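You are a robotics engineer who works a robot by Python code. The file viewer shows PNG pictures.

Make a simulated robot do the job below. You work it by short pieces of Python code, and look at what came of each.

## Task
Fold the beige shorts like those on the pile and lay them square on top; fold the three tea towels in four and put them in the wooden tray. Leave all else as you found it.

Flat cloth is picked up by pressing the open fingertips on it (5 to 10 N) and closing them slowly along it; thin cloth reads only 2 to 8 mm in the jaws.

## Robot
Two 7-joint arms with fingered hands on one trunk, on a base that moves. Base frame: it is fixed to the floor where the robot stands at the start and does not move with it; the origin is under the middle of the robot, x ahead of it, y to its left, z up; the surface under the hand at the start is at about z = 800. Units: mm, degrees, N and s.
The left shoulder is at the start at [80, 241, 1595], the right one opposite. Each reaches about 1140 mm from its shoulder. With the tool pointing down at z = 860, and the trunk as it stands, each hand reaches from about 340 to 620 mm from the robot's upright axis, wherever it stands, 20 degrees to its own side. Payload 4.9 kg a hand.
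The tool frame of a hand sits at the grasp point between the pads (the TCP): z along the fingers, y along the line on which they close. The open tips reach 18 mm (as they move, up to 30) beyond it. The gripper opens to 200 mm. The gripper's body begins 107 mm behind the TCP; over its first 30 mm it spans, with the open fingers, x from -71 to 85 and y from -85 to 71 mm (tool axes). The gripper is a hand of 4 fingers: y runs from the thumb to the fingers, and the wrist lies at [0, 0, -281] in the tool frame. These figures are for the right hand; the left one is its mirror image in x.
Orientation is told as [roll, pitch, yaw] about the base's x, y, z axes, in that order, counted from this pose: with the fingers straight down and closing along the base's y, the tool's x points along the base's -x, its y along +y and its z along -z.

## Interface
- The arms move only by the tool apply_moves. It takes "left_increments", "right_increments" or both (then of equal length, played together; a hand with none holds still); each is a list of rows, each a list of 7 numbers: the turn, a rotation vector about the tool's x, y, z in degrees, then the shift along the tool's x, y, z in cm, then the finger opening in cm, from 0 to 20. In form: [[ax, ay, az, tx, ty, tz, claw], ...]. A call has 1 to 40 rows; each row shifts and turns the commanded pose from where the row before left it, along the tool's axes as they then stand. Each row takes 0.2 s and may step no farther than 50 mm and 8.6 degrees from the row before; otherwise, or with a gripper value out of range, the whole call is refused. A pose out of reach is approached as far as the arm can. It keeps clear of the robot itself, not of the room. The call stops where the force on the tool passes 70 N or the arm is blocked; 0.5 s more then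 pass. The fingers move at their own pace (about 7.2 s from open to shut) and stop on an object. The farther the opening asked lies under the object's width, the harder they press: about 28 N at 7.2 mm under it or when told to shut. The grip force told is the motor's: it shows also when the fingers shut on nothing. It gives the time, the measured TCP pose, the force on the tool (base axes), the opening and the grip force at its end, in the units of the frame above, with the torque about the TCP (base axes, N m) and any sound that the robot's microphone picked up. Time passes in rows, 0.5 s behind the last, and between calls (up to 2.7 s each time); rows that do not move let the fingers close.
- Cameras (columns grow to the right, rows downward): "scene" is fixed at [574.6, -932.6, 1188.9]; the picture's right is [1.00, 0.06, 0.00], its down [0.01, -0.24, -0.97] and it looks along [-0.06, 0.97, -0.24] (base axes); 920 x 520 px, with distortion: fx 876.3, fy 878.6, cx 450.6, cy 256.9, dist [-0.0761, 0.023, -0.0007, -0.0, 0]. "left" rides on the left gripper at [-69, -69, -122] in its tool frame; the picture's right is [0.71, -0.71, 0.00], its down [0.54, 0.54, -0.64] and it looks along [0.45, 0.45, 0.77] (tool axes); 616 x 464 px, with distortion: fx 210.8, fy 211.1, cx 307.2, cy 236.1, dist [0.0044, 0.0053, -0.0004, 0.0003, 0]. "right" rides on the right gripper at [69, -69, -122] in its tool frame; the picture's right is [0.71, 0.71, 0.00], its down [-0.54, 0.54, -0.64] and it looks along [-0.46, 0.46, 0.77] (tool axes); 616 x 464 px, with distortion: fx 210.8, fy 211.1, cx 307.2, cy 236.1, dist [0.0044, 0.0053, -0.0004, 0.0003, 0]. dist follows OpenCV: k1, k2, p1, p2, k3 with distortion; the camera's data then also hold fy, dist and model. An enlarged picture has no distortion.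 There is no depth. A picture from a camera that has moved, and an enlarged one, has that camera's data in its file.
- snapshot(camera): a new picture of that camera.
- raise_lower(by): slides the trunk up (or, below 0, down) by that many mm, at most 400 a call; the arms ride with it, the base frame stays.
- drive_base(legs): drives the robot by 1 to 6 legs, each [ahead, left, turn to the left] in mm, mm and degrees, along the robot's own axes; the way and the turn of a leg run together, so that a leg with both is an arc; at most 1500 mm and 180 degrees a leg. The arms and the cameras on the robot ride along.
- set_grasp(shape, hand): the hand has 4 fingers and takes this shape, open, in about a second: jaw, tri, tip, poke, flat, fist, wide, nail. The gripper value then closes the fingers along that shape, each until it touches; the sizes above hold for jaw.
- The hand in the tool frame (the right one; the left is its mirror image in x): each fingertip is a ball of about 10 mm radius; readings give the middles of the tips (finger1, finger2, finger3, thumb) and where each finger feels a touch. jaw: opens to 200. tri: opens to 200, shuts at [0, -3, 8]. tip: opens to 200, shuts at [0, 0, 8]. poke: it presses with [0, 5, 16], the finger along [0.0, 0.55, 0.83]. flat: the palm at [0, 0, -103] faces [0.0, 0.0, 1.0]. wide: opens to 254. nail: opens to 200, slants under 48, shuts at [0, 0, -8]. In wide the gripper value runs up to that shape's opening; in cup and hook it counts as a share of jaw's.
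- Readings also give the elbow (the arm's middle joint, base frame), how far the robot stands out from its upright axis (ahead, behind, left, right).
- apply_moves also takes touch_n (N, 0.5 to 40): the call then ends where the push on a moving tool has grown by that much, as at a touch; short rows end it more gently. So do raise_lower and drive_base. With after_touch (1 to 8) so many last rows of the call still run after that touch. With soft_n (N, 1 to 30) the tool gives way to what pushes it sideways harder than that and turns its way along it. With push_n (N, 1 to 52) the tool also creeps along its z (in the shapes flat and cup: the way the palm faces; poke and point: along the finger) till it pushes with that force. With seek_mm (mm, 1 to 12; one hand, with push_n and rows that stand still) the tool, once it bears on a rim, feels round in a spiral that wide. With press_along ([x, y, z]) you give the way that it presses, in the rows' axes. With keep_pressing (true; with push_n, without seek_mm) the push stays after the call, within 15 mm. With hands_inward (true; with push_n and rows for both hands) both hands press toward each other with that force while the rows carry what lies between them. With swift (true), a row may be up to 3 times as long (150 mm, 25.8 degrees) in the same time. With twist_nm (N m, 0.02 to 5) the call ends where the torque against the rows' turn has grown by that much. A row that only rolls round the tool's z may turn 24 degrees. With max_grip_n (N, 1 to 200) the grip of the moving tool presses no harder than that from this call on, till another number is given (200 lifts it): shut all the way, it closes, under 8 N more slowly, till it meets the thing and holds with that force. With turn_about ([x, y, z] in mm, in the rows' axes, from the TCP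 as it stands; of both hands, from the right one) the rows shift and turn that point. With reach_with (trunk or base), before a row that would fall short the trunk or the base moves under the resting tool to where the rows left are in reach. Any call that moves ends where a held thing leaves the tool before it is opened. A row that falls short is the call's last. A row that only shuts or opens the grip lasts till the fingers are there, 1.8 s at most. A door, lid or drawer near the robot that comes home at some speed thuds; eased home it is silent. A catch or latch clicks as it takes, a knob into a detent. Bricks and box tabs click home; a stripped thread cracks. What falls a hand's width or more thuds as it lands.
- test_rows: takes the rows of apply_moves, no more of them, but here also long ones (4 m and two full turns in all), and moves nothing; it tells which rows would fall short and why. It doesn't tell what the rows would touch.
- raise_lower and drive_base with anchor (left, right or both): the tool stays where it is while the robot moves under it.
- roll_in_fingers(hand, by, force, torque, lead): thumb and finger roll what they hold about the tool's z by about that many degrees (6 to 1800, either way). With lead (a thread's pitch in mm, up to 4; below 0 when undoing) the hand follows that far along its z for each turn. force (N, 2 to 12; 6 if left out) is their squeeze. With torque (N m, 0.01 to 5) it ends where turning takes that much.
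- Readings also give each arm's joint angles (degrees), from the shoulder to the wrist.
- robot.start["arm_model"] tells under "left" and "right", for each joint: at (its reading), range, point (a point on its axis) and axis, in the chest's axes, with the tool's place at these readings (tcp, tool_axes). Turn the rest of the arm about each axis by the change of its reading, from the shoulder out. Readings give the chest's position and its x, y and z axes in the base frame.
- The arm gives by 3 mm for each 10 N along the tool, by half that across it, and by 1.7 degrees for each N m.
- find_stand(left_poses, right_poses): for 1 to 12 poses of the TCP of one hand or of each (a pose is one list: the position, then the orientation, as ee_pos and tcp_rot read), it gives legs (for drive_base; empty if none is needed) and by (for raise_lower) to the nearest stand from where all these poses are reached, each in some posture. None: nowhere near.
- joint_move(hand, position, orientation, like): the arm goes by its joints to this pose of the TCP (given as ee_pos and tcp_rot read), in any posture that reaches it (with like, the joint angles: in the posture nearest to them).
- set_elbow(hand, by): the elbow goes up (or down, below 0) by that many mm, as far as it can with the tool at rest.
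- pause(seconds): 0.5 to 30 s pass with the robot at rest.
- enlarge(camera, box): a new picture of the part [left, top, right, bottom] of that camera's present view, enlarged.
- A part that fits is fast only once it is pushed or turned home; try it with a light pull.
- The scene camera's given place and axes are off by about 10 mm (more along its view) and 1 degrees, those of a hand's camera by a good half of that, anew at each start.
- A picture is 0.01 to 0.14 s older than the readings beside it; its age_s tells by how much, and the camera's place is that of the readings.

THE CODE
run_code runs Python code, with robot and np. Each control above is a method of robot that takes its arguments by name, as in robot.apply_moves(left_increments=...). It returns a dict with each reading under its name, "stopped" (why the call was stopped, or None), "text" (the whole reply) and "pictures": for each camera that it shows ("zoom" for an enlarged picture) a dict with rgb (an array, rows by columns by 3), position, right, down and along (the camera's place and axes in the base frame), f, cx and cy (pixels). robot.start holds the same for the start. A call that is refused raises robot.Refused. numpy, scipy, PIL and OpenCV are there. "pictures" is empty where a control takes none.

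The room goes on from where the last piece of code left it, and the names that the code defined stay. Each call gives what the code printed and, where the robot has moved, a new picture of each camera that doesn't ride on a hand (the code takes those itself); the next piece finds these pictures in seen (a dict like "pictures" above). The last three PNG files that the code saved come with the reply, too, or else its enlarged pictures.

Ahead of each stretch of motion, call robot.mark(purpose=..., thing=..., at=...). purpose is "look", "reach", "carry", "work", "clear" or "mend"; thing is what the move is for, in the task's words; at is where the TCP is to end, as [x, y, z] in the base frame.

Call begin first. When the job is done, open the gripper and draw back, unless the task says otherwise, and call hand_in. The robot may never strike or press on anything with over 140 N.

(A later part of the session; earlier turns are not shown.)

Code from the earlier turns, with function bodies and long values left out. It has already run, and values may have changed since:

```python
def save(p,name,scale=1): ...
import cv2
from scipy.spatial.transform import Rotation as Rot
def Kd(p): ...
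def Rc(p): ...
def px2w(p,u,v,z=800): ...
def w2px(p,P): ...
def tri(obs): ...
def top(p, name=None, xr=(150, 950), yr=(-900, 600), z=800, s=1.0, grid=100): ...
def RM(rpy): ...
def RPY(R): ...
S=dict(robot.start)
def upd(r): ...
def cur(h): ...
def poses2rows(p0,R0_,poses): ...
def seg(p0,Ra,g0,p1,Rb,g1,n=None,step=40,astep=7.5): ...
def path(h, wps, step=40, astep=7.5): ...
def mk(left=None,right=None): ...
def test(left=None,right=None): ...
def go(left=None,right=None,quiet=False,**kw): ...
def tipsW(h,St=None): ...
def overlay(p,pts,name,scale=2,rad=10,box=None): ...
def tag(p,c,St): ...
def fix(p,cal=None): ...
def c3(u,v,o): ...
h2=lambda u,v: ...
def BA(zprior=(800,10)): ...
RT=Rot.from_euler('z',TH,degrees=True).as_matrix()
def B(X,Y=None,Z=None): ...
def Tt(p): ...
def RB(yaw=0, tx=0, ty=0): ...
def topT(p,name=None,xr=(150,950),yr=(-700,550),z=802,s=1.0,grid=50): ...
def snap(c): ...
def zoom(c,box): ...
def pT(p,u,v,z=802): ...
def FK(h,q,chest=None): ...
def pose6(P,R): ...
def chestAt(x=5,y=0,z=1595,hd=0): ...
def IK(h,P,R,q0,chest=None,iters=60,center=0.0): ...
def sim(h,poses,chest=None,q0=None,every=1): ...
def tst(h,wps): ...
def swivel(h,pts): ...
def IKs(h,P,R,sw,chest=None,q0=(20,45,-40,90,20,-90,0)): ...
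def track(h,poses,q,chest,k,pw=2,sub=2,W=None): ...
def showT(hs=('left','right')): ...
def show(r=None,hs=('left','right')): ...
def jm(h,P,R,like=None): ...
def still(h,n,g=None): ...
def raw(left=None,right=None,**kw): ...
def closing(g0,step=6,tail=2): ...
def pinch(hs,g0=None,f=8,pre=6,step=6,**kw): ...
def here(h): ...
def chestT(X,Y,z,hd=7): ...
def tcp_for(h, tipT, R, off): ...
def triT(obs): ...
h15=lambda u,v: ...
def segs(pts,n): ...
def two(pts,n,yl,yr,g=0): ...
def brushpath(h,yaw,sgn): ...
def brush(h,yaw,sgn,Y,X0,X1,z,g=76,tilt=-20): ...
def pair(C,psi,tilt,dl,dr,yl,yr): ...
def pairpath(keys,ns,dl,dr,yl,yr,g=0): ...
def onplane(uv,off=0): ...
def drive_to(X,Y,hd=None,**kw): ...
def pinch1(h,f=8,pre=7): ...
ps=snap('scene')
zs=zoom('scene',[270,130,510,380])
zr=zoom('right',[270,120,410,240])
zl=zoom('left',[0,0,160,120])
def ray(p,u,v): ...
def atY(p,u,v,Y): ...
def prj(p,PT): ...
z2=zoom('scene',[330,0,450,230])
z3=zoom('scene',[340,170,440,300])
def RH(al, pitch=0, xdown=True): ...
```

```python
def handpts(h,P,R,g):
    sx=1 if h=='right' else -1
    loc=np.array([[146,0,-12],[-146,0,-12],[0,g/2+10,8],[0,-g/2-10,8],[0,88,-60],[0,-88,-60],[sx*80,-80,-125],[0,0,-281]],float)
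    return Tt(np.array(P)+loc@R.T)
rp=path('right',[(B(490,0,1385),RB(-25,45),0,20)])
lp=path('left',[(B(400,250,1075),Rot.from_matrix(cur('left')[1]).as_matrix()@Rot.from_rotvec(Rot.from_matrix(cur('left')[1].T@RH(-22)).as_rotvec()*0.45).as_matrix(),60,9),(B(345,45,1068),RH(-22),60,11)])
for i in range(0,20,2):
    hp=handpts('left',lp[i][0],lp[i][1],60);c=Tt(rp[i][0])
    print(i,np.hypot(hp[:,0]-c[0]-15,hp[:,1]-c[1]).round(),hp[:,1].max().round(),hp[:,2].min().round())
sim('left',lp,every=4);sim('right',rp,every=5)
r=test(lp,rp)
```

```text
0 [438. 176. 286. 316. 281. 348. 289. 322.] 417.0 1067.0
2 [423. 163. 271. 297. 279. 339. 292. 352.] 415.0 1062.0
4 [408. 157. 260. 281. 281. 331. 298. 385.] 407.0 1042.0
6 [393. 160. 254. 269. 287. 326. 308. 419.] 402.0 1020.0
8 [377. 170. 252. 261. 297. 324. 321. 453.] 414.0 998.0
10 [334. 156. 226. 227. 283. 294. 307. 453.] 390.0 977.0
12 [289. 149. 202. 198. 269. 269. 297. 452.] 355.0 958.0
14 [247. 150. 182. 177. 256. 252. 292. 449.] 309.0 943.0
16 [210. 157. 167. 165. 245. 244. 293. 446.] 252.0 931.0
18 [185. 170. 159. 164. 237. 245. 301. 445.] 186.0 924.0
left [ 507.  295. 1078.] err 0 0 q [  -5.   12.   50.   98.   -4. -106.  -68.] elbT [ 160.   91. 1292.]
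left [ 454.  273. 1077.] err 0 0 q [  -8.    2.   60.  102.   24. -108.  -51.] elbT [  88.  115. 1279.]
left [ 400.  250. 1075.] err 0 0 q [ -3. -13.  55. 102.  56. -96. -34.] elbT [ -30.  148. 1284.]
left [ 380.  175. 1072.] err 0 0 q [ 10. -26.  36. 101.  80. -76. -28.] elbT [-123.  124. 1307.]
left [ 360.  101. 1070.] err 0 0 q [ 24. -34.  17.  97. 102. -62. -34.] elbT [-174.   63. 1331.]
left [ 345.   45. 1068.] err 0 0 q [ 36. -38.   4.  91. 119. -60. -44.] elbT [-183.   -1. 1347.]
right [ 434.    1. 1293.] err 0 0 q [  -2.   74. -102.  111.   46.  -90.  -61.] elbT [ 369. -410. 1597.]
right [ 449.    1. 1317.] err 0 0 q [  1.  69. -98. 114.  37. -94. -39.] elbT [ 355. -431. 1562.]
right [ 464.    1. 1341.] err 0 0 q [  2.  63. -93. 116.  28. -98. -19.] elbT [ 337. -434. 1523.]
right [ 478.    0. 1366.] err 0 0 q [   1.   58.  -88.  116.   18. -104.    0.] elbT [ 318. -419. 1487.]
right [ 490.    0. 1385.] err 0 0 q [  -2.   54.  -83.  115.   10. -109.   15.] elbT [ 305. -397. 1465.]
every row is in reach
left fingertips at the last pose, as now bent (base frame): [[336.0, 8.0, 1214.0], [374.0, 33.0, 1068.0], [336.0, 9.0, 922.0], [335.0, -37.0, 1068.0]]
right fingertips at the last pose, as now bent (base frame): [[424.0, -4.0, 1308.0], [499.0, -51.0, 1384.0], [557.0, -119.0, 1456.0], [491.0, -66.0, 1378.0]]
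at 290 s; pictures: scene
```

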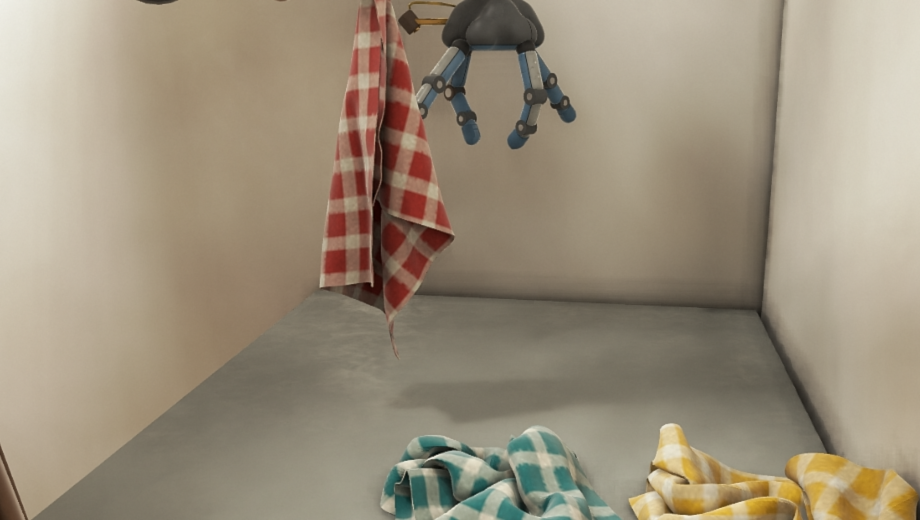

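```python
robot.mark(purpose='reach',thing='second corner of the red tea towel',at=list(B(345,45,1068)))
go(lp,rp,quiet=True);showT()
pr=snap('right'); save(pr,'r.png',1.3)
pl=snap('left'); save(pl,'l.png',1.5)
ps=snap('scene'); save(ps,'s.png',1.3)
```

```text
t 296.7 stopped: None baseT [ -89.5 -128.2] -11.9 chest z 1726.1
  left [ 345.3   45.  1068.3] [ 14.1 -89.8 -36.1] F [-2.4, -3.3, -2.3] w 61.3 gf 0.1 elb [ -63. -125. 1345.] q [ 76. -37.  -2.  91.  92. -85. -36.]
  right [ 489.6   -0.8 1386. ] [ 23.2 -39.8 -33.7] F [-1.2, 3.0, 0.9] w 0.0 gf 27.3 elb [ 303. -398. 1465.] q [  -3.   54.  -83.  115.   10. -109.   16.]
at 298 s; pictures: scene, r.png, l.png, s.png
```

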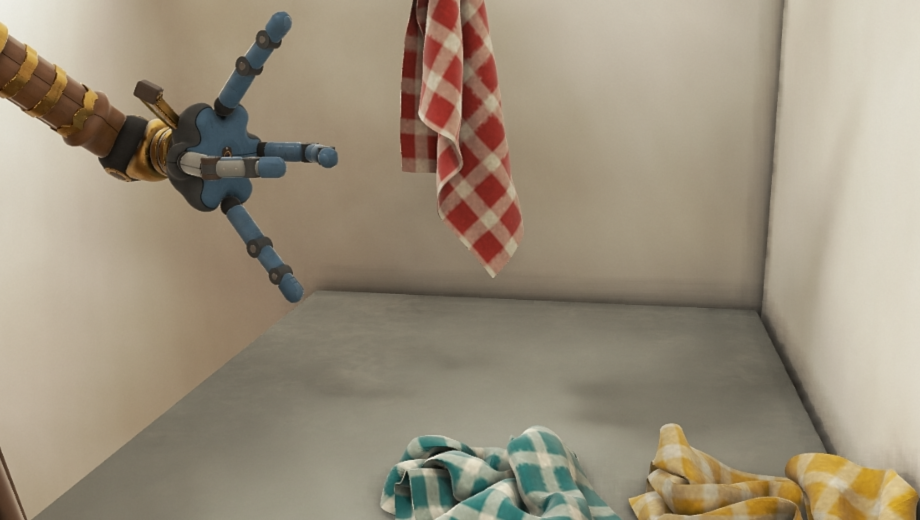

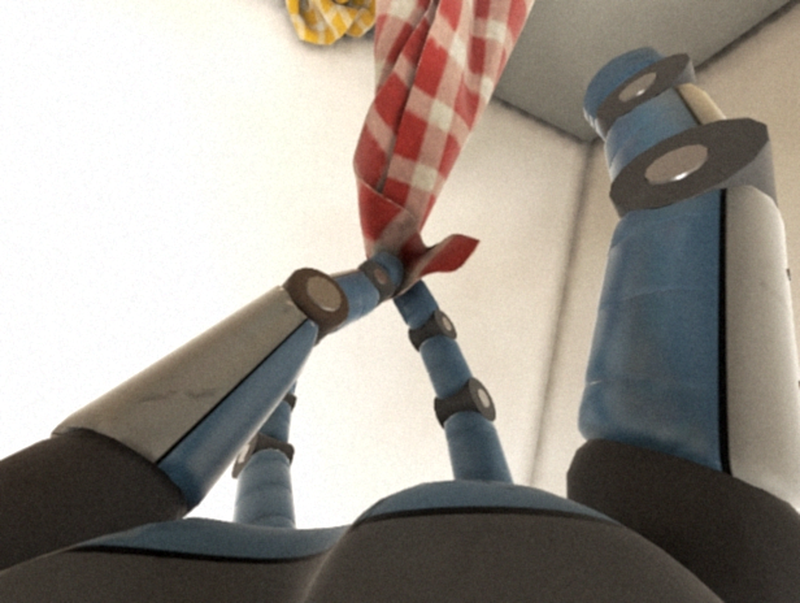

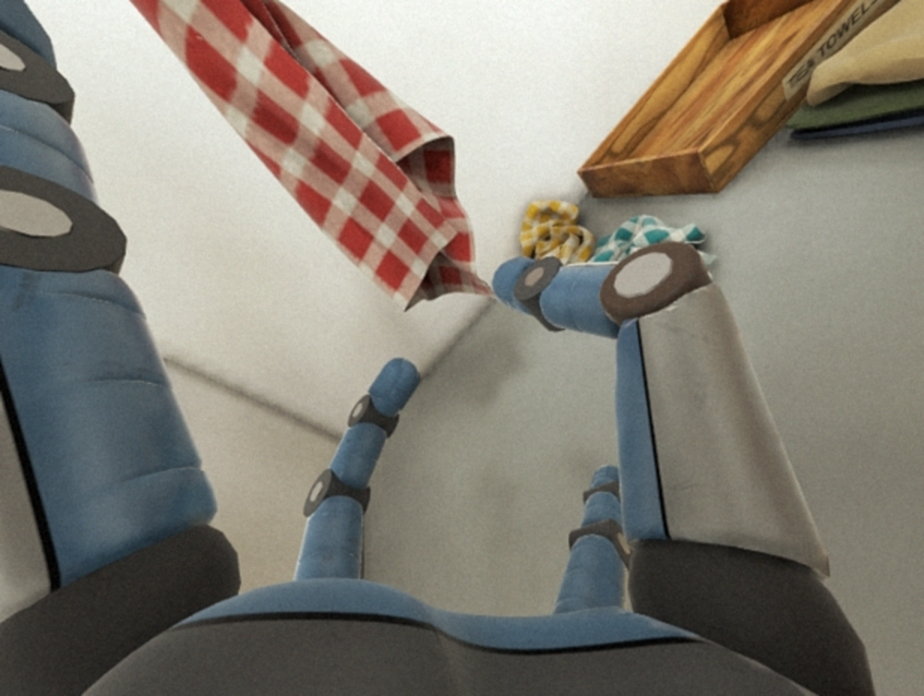

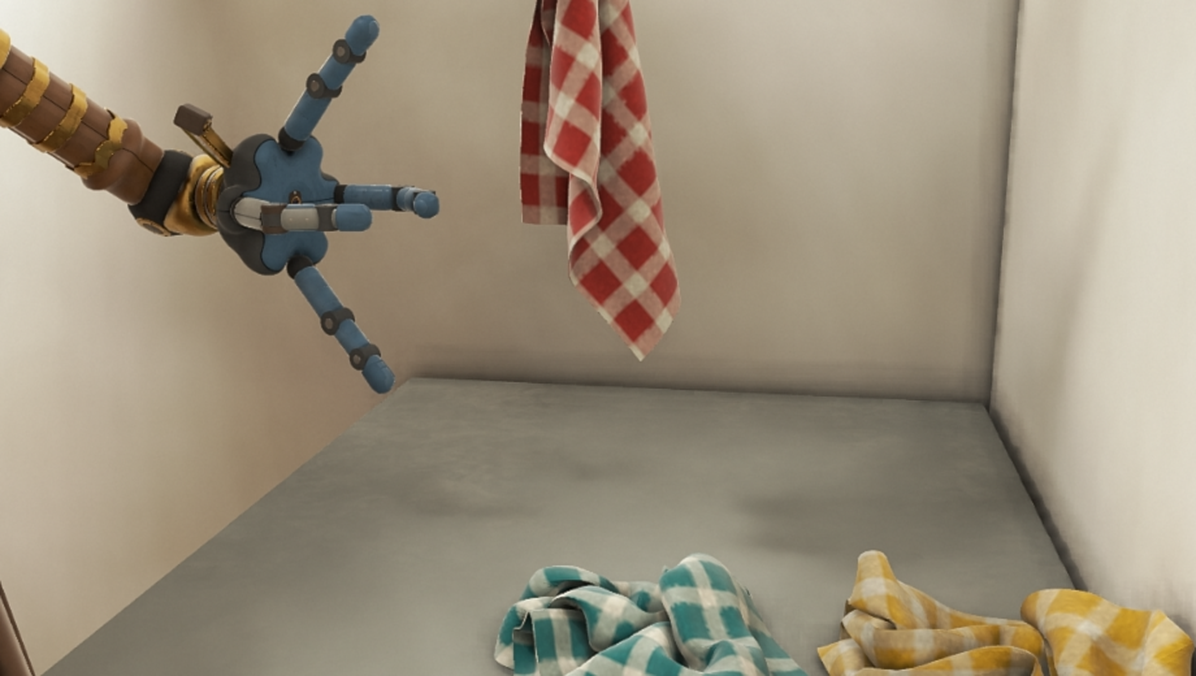

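```python
zs=zoom('scene',[370,60,550,290]);save(zs,'zs.png',1.3)
zl=zoom('left',[210,60,370,220]);save(zl,'zl.png',1.7)
pl=snap('left');ps=snap('scene')
print(Tt(FK('left',S['left_joint angles'])[2]).round())
print(Tt(FK('right',S['right_joint angles'])[2]).round())
```

```text
[[  37.   94. 1836.]
 [  37.   94. 1726.]
 [   2.   20. 1619.]
 [ -64. -123. 1345.]
 [ -25.  -50. 1234.]
 [  82.  151. 1070.]
 [ 147.  125. 1070.]]
[[ -63. -378. 1837.]
 [ -63. -378. 1727.]
 [  44. -395. 1647.]
 [ 303. -396. 1466.]
 [ 320. -261. 1490.]
 [ 286.    1. 1586.]
 [ 336.    1. 1536.]]
at 299 s; pictures: zs.png, zl.png
```

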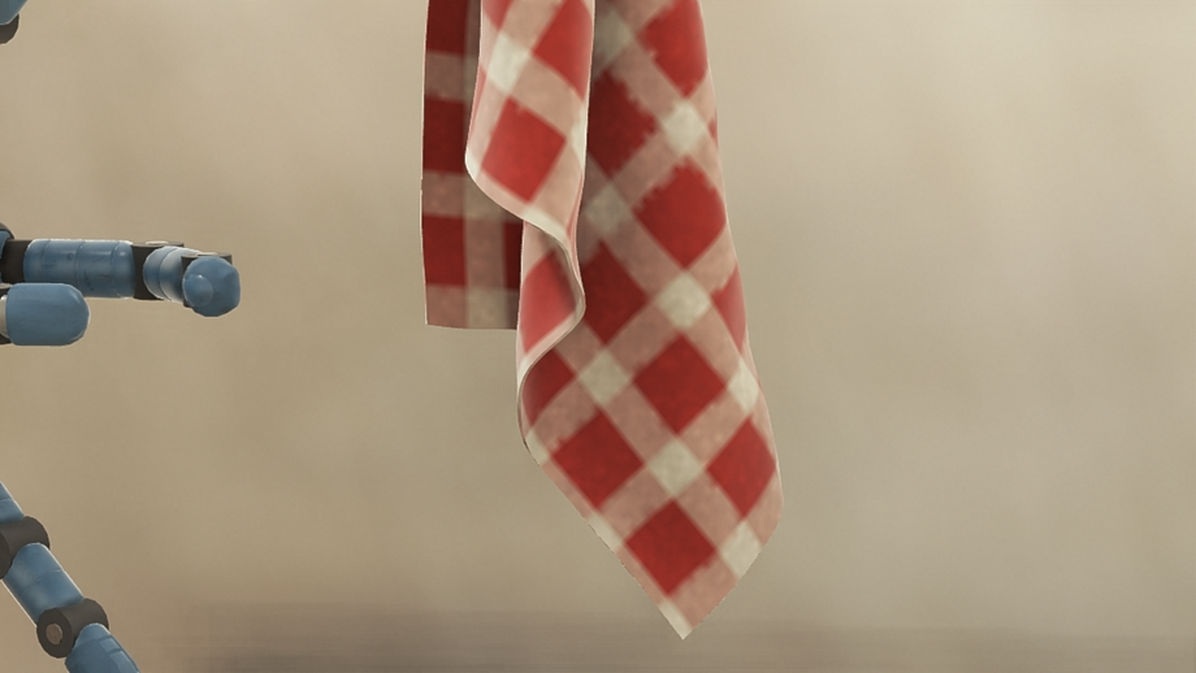

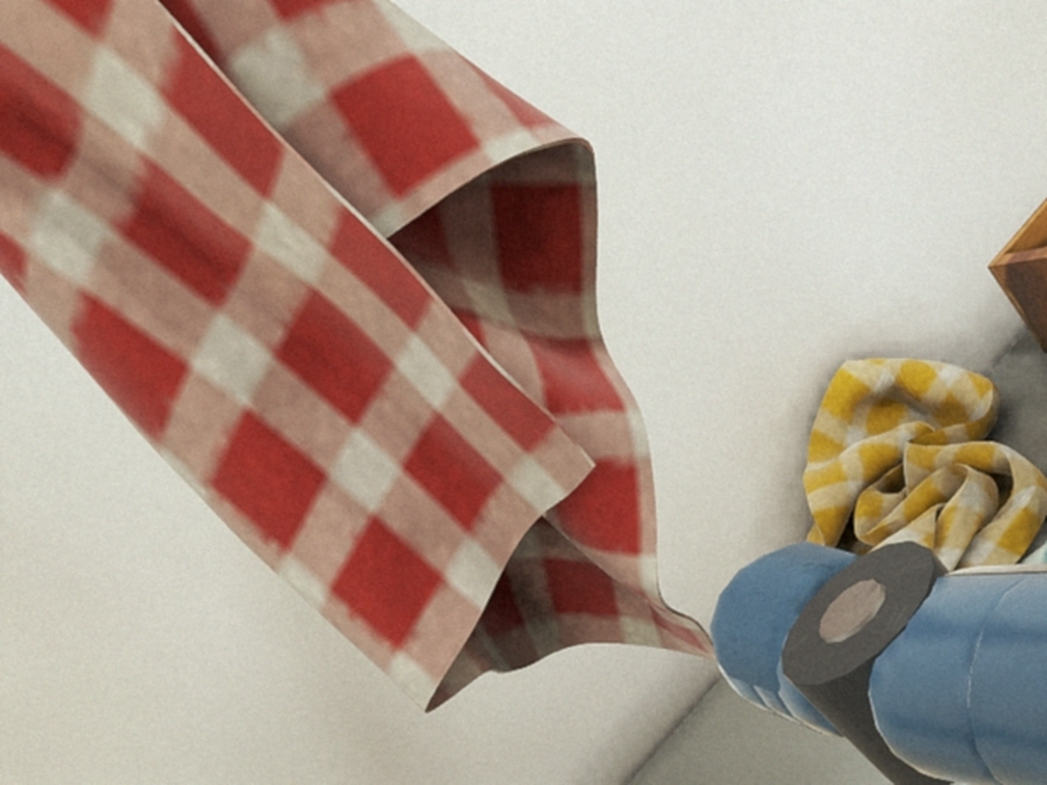

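```python
print('D',triT([(zs,427/1.3,323/1.3),(zl,595/1.7,464/1.7)]))
# points on the long edge / bottom edge: intersect left-cam rays with the scene-cam edge line
def near_line(p,u,v,q,pts):
    best=None
    for a,b in zip(pts[:-1],pts[1:]):
        for t in np.linspace(0,1,30):
            uv=np.array(a)*(1-t)+np.array(b)*t
            X,e=tri([(fix(p),u,v),(fix(q),*uv)])
            if best is None or e[0]<best[0]: best=(e[0],Tt(X).round())
    return best
edge=[(427/1.3,323/1.3),(422/1.3,215/1.3),(423/1.3,130/1.3),(427/1.3,0)]
for uv in[(555,420),(490,355),(432,293),(340,197),(175,22)]: print(uv,near_line(zl,uv[0]/1.7,uv[1]/1.7,zs,edge))
for uv in[(545,513),(510,560),(485,605),(455,660),(427,712)]:
    q=fix(zl);print(uv,[pT(zl,uv[0]/1.7,uv[1]/1.7,z).round() for z in(1052,1046,1040)])
print('foldR',triT([(zs,467/1.3,165/1.3),(zl,520/1.7,150/1.7)]),triT([(zs,565/1.3,238/1.3),(zl,590/1.7,145/1.7)]))
print('tips',[Tt(x).round() for x in S['left_fingertips']],[prj(ps,Tt(x)) for x in S['left_fingertips']],[prj(pl,Tt(x))*1.5 for x in S['left_fingertips']])
```

```text
D (array([ 475.,  -12., 1070.]), array([0., 0.]))
(555, 420) (np.float64(0.20267843933109134), array([ 475.,  -13., 1084.]))
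(490, 355) (np.float64(0.13850489224376072), array([ 474.,  -13., 1105.]))
(432, 293) (np.float64(0.1756545117091103), array([ 475.,  -13., 1123.]))
(340, 197) (np.float64(0.041765299593477904), array([ 476.,  -14., 1148.]))
(175, 22) (np.float64(6.709657882599072), array([ 476.,  -15., 1182.]))
(545, 513) [array([ 563.,   -2., 1052.]), array([ 590.,   -4., 1046.]), array([ 616.,   -6., 1040.])]
(510, 560) [array([ 559.,   17., 1052.]), array([ 585.,   17., 1046.]), array([ 612.,   16., 1040.])]
(485, 605) [array([ 546.,   34., 1052.]), array([ 571.,   34., 1046.]), array([ 596.,   35., 1040.])]
(455, 660) [array([ 530.,   52., 1052.]), array([ 554.,   54., 1046.]), array([ 579.,   56., 1040.])]
(427, 712) [array([ 516.,   68., 1052.]), array([ 539.,   72., 1046.]), array([ 562.,   75., 1040.])]
foldR (array([ 499.,  -55., 1126.]), array([0., 0.])) (array([ 535.,  -80., 1109.]), array([3., 3.]))
tips [array([-145.,  -18.,  -13.]), array([-5., 39.,  8.]), array([145.,  18., -13.]), array([  5., -39.,   8.])] [array([  6.2, 906.5]), array([112.1, 879.1]), array([200.8, 922.9]), array([ 88.1, 929.8])] [array([nan, nan]), array([nan, nan]), array([1102.7,  850.1]), array([nan, nan])]
at 299 s; pictures: none, as the robot has not moved
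```

```python
be=[(427/1.3,323/1.3),(470/1.3,328/1.3),(517/1.3,328/1.3),(640/1.3,330/1.3)]
for uv in[(570,492),(545,513),(510,560),(485,605),(455,660),(427,712)]: print(uv,near_line(zl,uv[0]/1.7,uv[1]/1.7,zs,be))
Pl,Rl=cur('left')
tips=[Tt(Pl+Rl@np.array(x)) for x in S['left_fingertips']]
print([x.round() for x in tips],[prj(zs,x)*1.3 for x in tips],[prj(pl,x)*1.5 for x in tips])
for al in(0,10):
    Q=RH(al,-5);tipP=np.array([489,-5,1086.])
    Pg=tcp_for('left',tipP,Q,[0,0,8])
    lp=path('left',[(Pg-Q[:,2]*55,Q,50,5),(Pg,Q,50,4)])
    sim('left',lp,every=4);test(lp)
```

```text
(570, 492) (np.float64(0.0023239033035426407), array([ 487.,   -5., 1068.]))
(545, 513) (np.float64(0.008734893167789401), array([ 498.,    3., 1067.]))
(510, 560) (np.float64(0.02058672189407195), array([ 503.,   18., 1065.]))
(485, 605) (np.float64(0.05029172608002757), array([ 500.,   32., 1063.]))
(455, 660) (np.float64(0.020263525116600394), array([ 497.,   49., 1060.]))
(427, 712) (np.float64(0.05168712532145063), array([ 494.,   65., 1058.]))
[array([ 333.,   49., 1215.]), array([ 368.,   79., 1068.]), array([333.,  51., 922.]), array([ 338.,    5., 1068.])] [array([  71.6, -115.6]), array([208.3, 289.8]), array([112.1, 681.3]), array([ 60.2, 315.6])] [array([-6.4, 22.4]), array([402., 374.]), array([607.7, 479.8]), array([512.2, 284. ])]
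left [ 361.   35. 1071.] err 0 0 q [ 79. -39.  -5.  91.  94. -81. -39.] elbT [ -56. -140. 1354.]
left [ 426.   -5. 1081.] err 0 0 q [ 92. -47. -16.  86. 102. -72. -54.] elbT [  -1. -202. 1390.]
left [ 481.   -5. 1085.] err 0 0 q [ 96. -45. -23.  85. 100. -68. -54.] elbT [  24. -196. 1383.]
every row is in reach
left fingertips at the last pose, as now bent (base frame): [[450.0, -60.0, 1229.0], [489.0, -25.0, 1086.0], [476.0, -64.0, 939.0], [479.0, -104.0, 1086.0]]
left [ 362.   33. 1071.] err 0 0 q [ 80. -40.  -6.  91.  94. -80. -40.] elbT [ -54. -148. 1359.]
left [ 427.  -16. 1081.] err 0 0 q [ 98. -51. -16.  83. 107. -72. -63.] elbT [  29. -231. 1416.]
left [ 481.   -6. 1085.] err 0 0 q [102. -50. -22.  82. 105. -68. -63.] elbT [  55. -224. 1408.]
every row is in reach
left fingertips at the last pose, as now bent (base frame): [[450.0, -67.0, 1229.0], [482.0, -25.0, 1086.0], [476.0, -65.0, 939.0], [486.0, -105.0, 1086.0]]
at 299 s; pictures: scene
```

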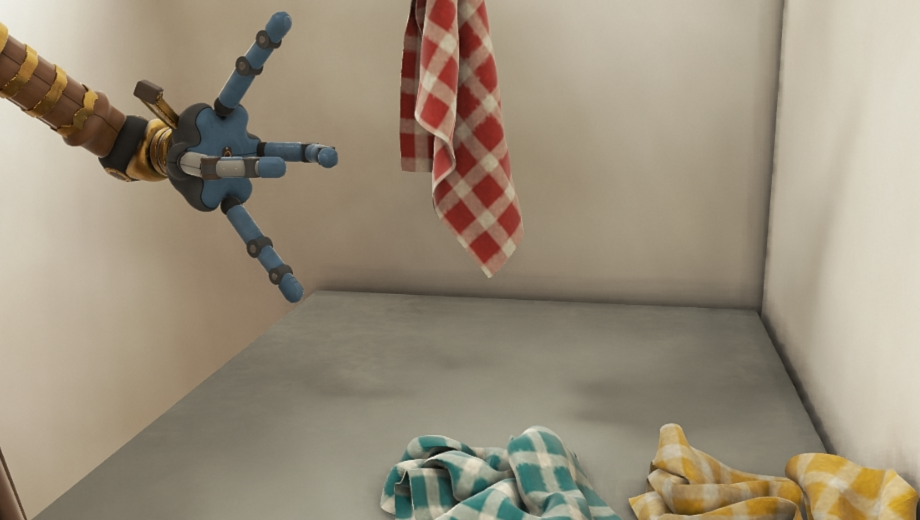

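```python
Q=RH(-2,-5);Pg=tcp_for('left',np.array([489,-6,1086.]),Q,[0,0,8])
robot.mark(purpose='reach',thing='second corner of the red tea towel',at=list(Pg))
lp=path('left',[(Pg-Q[:,2]*55,Q,46,5),(Pg,Q,40,4)])
go(lp,quiet=True);showT(['left'])
zs=zoom('scene',[330,60,510,290]);save(zs,'zs.png',1)
zl=zoom('left',[210,120,410,300]);save(zl,'zl.png',1.5)
```

```text
t 301.7 stopped: None baseT [ -89.4 -128.2] -11.9 chest z 1725.5
  left [ 481.4   -6.7 1085.5] [-179.3  -84.8  177.1] F [-3.2, -1.7, -1.4] w 39.6 gf 0.1 elb [  -4. -182. 1372.] q [ 90. -43. -23.  85. 104. -65. -53.]
at 302 s; pictures: scene, zs.png, zl.png
```

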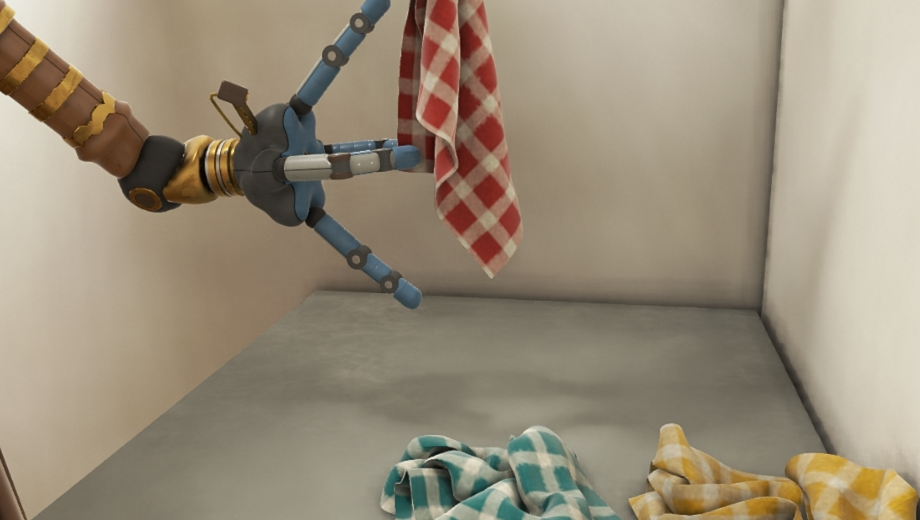

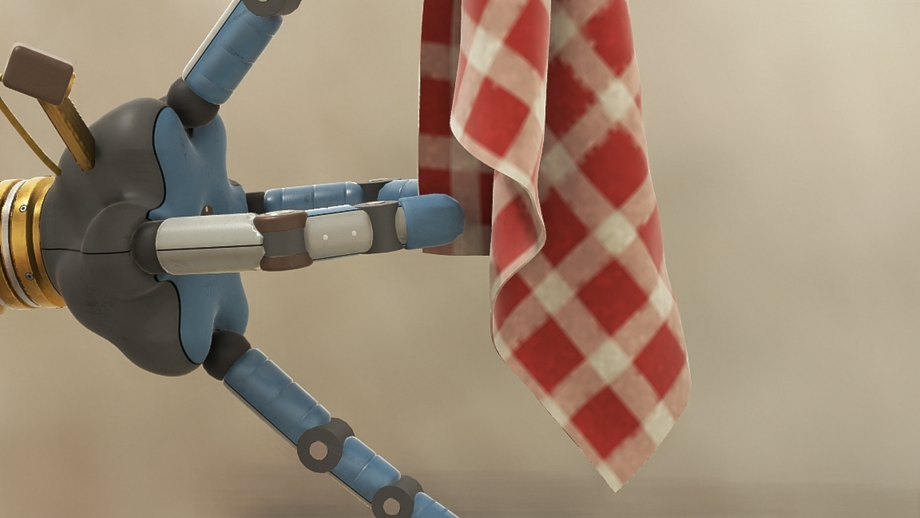

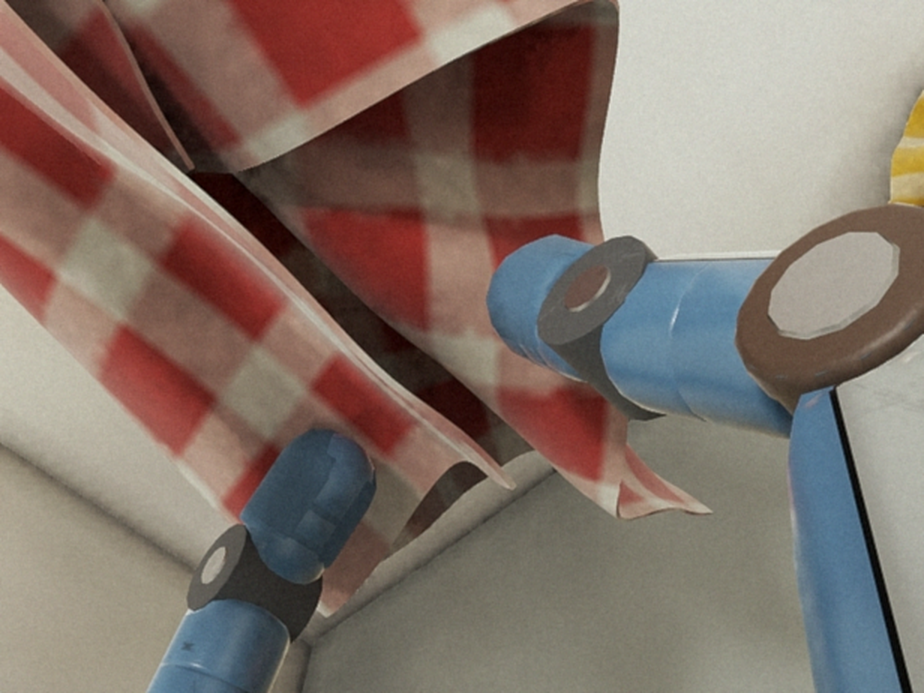

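```python
robot.mark(purpose='reach',thing='second corner of the red tea towel',at=list(Pg+Q[:,2]*3))
raw(left=[[0,0,0,0,0,0.3,2.5]]+still('left',2,0))
print(S['left_fingertips'])
zs=zoom('scene',[330,60,510,290]);save(zs,'zs.png',1)
zl=zoom('left',[210,120,410,300]);save(zl,'zl.png',1.5)
```

```text
t 304.7 stopped: None baseT [ -89.5 -128.2] -11.9 chest z 1725.5
  left [ 483.7   -6.6 1086. ] [-179.3  -84.8  177.1] F [-2.3, -1.4, -1.9] w 0.0 gf 28.2 elb [  -3. -182. 1371.] q [ 90. -43. -23.  85. 104. -65. -53.]
[[-129.6, -0.1, -0.6], [-1.2, 6.6, 12.1], [128.9, 0.1, -1.2], [-0.3, -10.1, 11.9]]
at 305 s; pictures: scene, zs.png, zl.png
```

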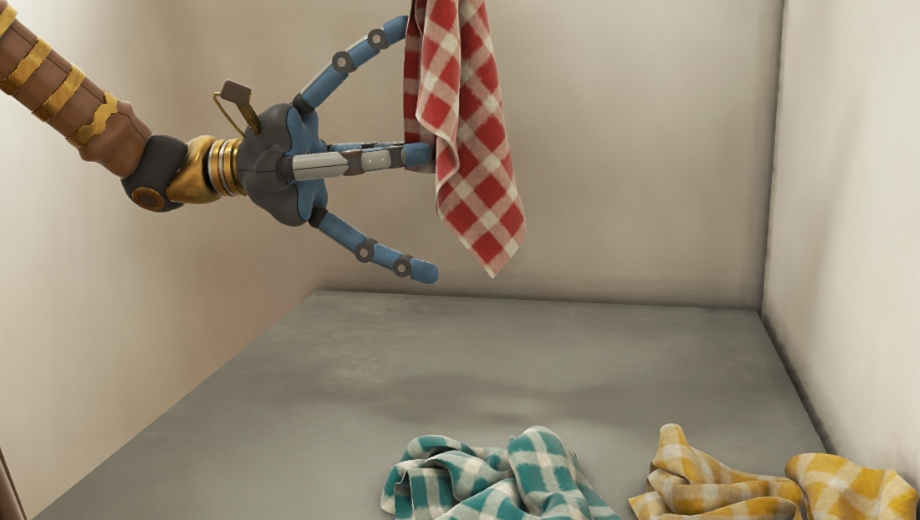

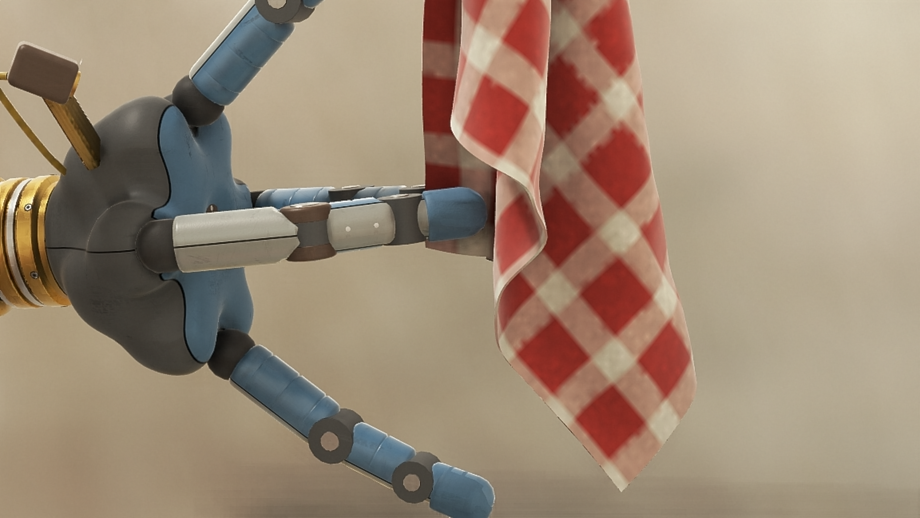

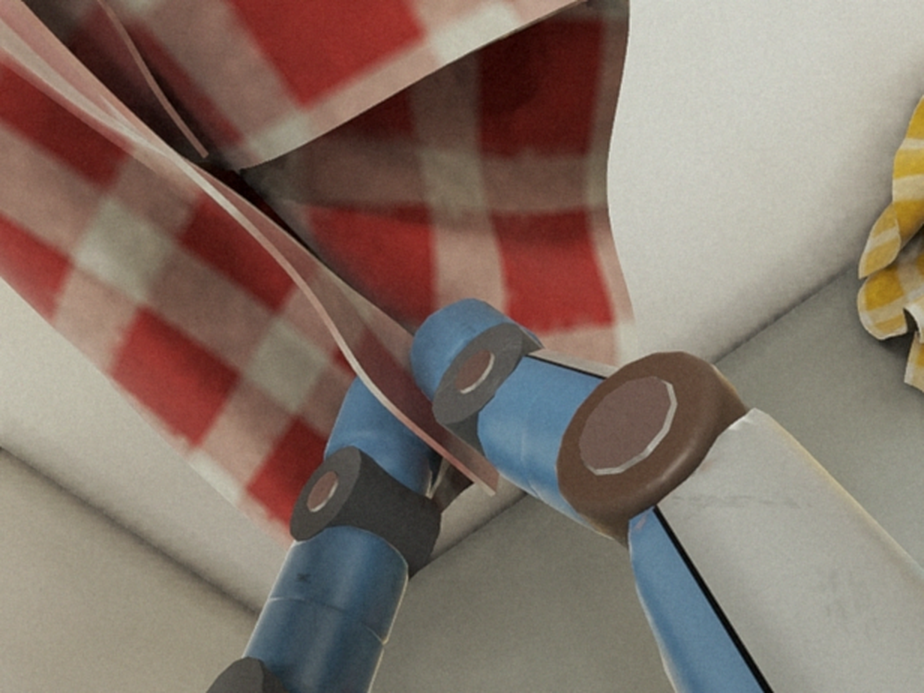

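```python
def slerp(Ra,Rb,t): return Ra@Rot.from_rotvec(Rot.from_matrix(Ra.T@Rb).as_rotvec()*t).as_matrix()
OFF=np.array([0,0,12.])
def tipT(h):
    P,R=cur(h);return Tt(P+R@OFF)
def spread(Rt,RR,RLq,d1,n=20,dmid=270,psi=0):
    r0=tipT('right');l0=tipT('left');Rr0=cur('right')[1];Rl0=cur('left')[1]
    v0=l0-r0;d0=np.linalg.norm(v0);v0=v0/d0;v1=np.array([-np.sin(np.radians(psi)),np.cos(np.radians(psi)),0])
    ax=np.cross(v0,v1);ang=np.arctan2(np.linalg.norm(ax),v0@v1);ax/=np.linalg.norm(ax)
    lp=[];rp=[]
    for i in range(1,n+1):
        t=i/n
        d=(1-t)**2*d0+2*t*(1-t)*(2*dmid-(d0+d1)/2)+t*t*d1
        r=r0+(np.array(Rt)-r0)*t;l=r+Rot.from_rotvec(ax*ang*t).apply(v0)*d
        Qr=slerp(Rr0,RR,t);Ql=slerp(Rl0,RLq,t)
        rp.append((B(r)-Qr@OFF,Qr,0));lp.append((B(l)-Ql@OFF,Ql,0))
    return lp,rp
print(tipT('right'),tipT('left'),np.linalg.norm(tipT('right')-tipT('left')))
lp,rp=spread([350,-10,1120],RB(45,20),RB(-97,20),285)
sim('left',lp,every=3);sim('right',rp,every=4)
def mind(lp,rp):
    out=[]
    for a,b in zip(lp,rp):
        A=handpts('left',a[0],a[1],0);Bq=handpts('right',b[0],b[1],0)
        out.append(np.linalg.norm(A[:,None]-Bq[None],axis=2).min().round())
    return out
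print(mind(lp,rp))
r=test(lp,rp)
```

```text
[ 497.9   -1.7 1377.1] [ 495.7   -7.1 1087.1] 290.1097074276569
left [ 476.   16. 1078.] err 0 0 q [ 88. -40. -22.  87. 100. -63. -51.] elbT [ -12. -164. 1360.]
left [ 455.   81. 1062.] err 0 0 q [ 80. -35. -15.  95.  87. -63. -45.] elbT [ -37. -118. 1336.]
left [ 434.  138. 1057.] err 0 0 q [ 74. -30.  -8. 102.  72. -67. -39.] elbT [ -48.  -79. 1319.]
left [ 413.  187. 1062.] err 0 0 q [ 69. -27.  -4. 108.  58. -73. -37.] elbT [ -49.  -47. 1308.]
left [ 393.  226. 1075.] err 0 0 q [ 65. -24.  -1. 115.  45. -80. -37.] elbT [ -47.  -22. 1300.]
left [ 373.  255. 1095.] err 0 0 q [ 61. -22.   0. 122.  32. -87. -40.] elbT [ -47.   -4. 1295.]
left [ 353.  272. 1122.] err 0 0 q [ 56. -21.  -0. 129.  18. -93. -44.] elbT [ -50.    8. 1293.]
left [ 346.  275. 1131.] err 0 0 q [ 54. -21.  -1. 131.  13. -94. -45.] elbT [ -53.   11. 1293.]
right [ 482.   -2. 1373.] err 0 0 q [  -1.   53.  -84.  115.   11. -107.   13.] elbT [ 301. -406. 1462.]
right [ 453.   -4. 1322.] err 0 0 q [   2.   53.  -91.  116.   15. -103.    4.] elbT [ 295. -426. 1458.]
right [ 425.   -6. 1271.] err 0 0 q [  4.  54. -96. 115.  20. -99.  -5.] elbT [ 294. -437. 1459.]
right [ 396.   -8. 1221.] err 0 0 q [   4.   55. -102.  113.   25.  -94.  -14.] elbT [ 297. -439. 1462.]
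right [ 367.   -9. 1170.] err 0 0 q [   2.   56. -106.  109.   29.  -91.  -24.] elbT [ 301. -430. 1466.]
right [ 346.  -10. 1131.] err 0 0 q [  -0.   56. -109.  106.   33.  -88.  -31.] elbT [ 303. -415. 1467.]
[np.float64(113.0), np.float64(112.0), np.float64(115.0), np.float64(122.0), np.float64(113.0), np.float64(111.0), np.float64(116.0), np.float64(121.0), np.float64(119.0), np.float64(118.0), np.float64(117.0), np.float64(117.0), np.float64(117.0), np.float64(118.0), np.float64(119.0), np.float64(115.0), np.float64(111.0), np.float64(107.0), np.float64(104.0), np.float64(102.0)]
every row is in reach
left fingertips at the last pose, as now bent (base frame): [[351.0, 116.0, 1121.0], [386.0, 228.0, 1122.0], [405.0, 344.0, 1131.0], [371.0, 233.0, 1118.0]]
right fingertips at the last pose, as now bent (base frame): [[259.0, -123.0, 1098.0], [337.0, -42.0, 1119.0], [430.0, 19.0, 1154.0], [348.0, -56.0, 1124.0]]
at 305 s; pictures: scene
```

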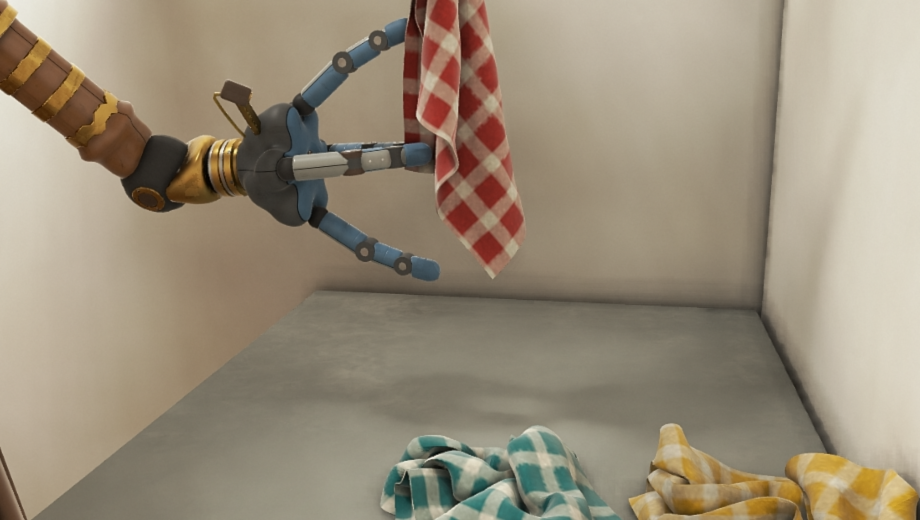

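```python
lp,rp=spread([350,-10,1145],RB(55,15),RB(-97,20),285)
robot.mark(purpose='work',thing='red tea towel',at=list(lp[-1][0]))
go(lp,rp,quiet=True);showT()
pr=snap('right'); save(pr,'r.png',1.3)
pl=snap('left'); save(pl,'l.png',1.3)
zs=zoom('scene',[150,40,510,420]);save(zs,'zs.png',1.3)
```

```text
t 309.7 stopped: None baseT [ -89.5 -128.2] -11.9 chest z 1725.7
  left [ 344.8  274.7 1157.2] [ 20.    2.5 -96.3] F [0.7, 0.1, 0.4] w 0.0 gf 28.2 elb [ -39.   -1. 1293.] q [ 60. -21.  -5. 134.  12. -99. -47.]
  right [ 346.    -9.4 1157.2] [-12.1  -8.6  55.7] F [-0.6, 0.2, 1.2] w 0.0 gf 28.1 elb [ 317. -418. 1488.] q [  -0.   59. -107.  107.   41.  -88.  -42.]
at 311 s; pictures: scene, r.png, l.png, zs.png
```

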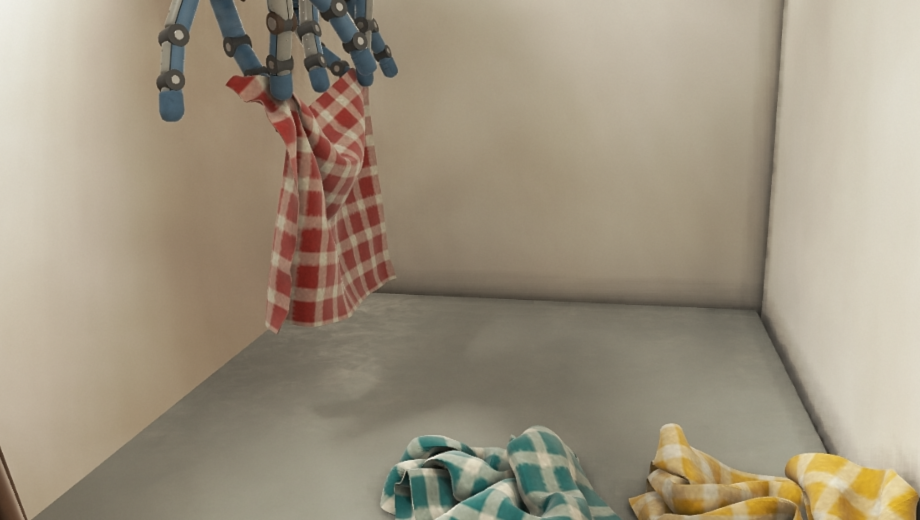

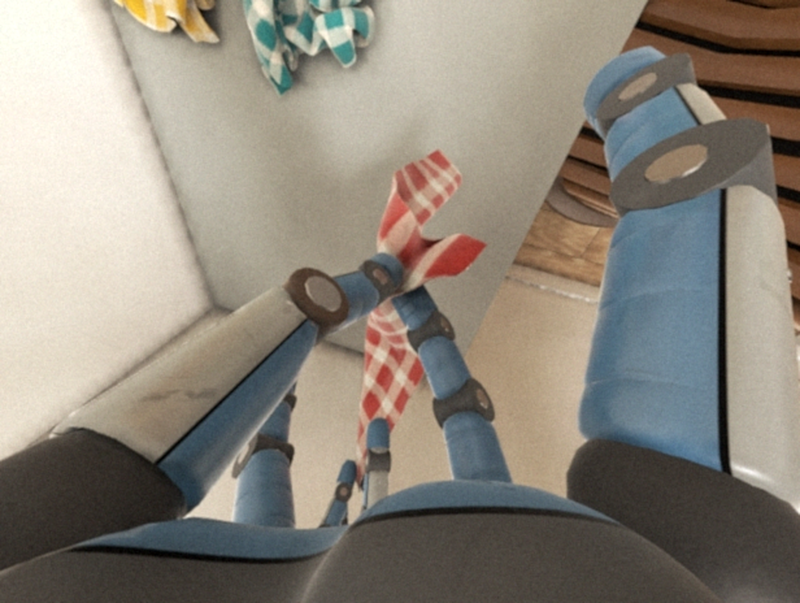

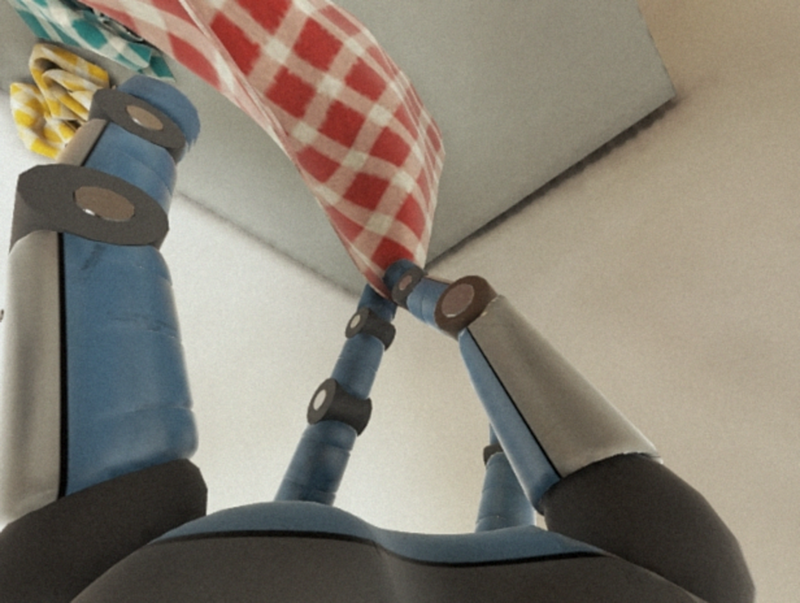

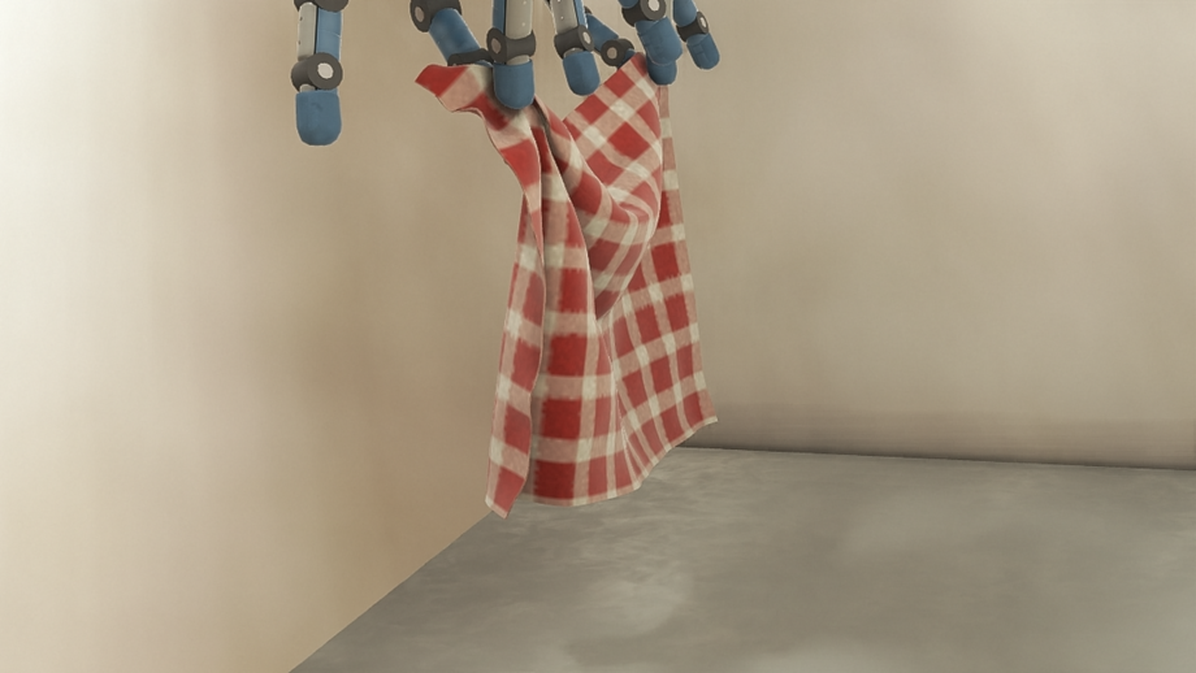

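```python
zr=zoom('right',[250,90,410,250]);save(zr,'zr.png',1.5)
zl=zoom('left',[100,0,400,250]);save(zl,'zl.png',1.5)
z2=zoom('scene',[240,220,420,350]);save(z2,'z2.png',1.3)
```

```text
at 312 s; pictures: zr.png, zl.png, z2.png
```

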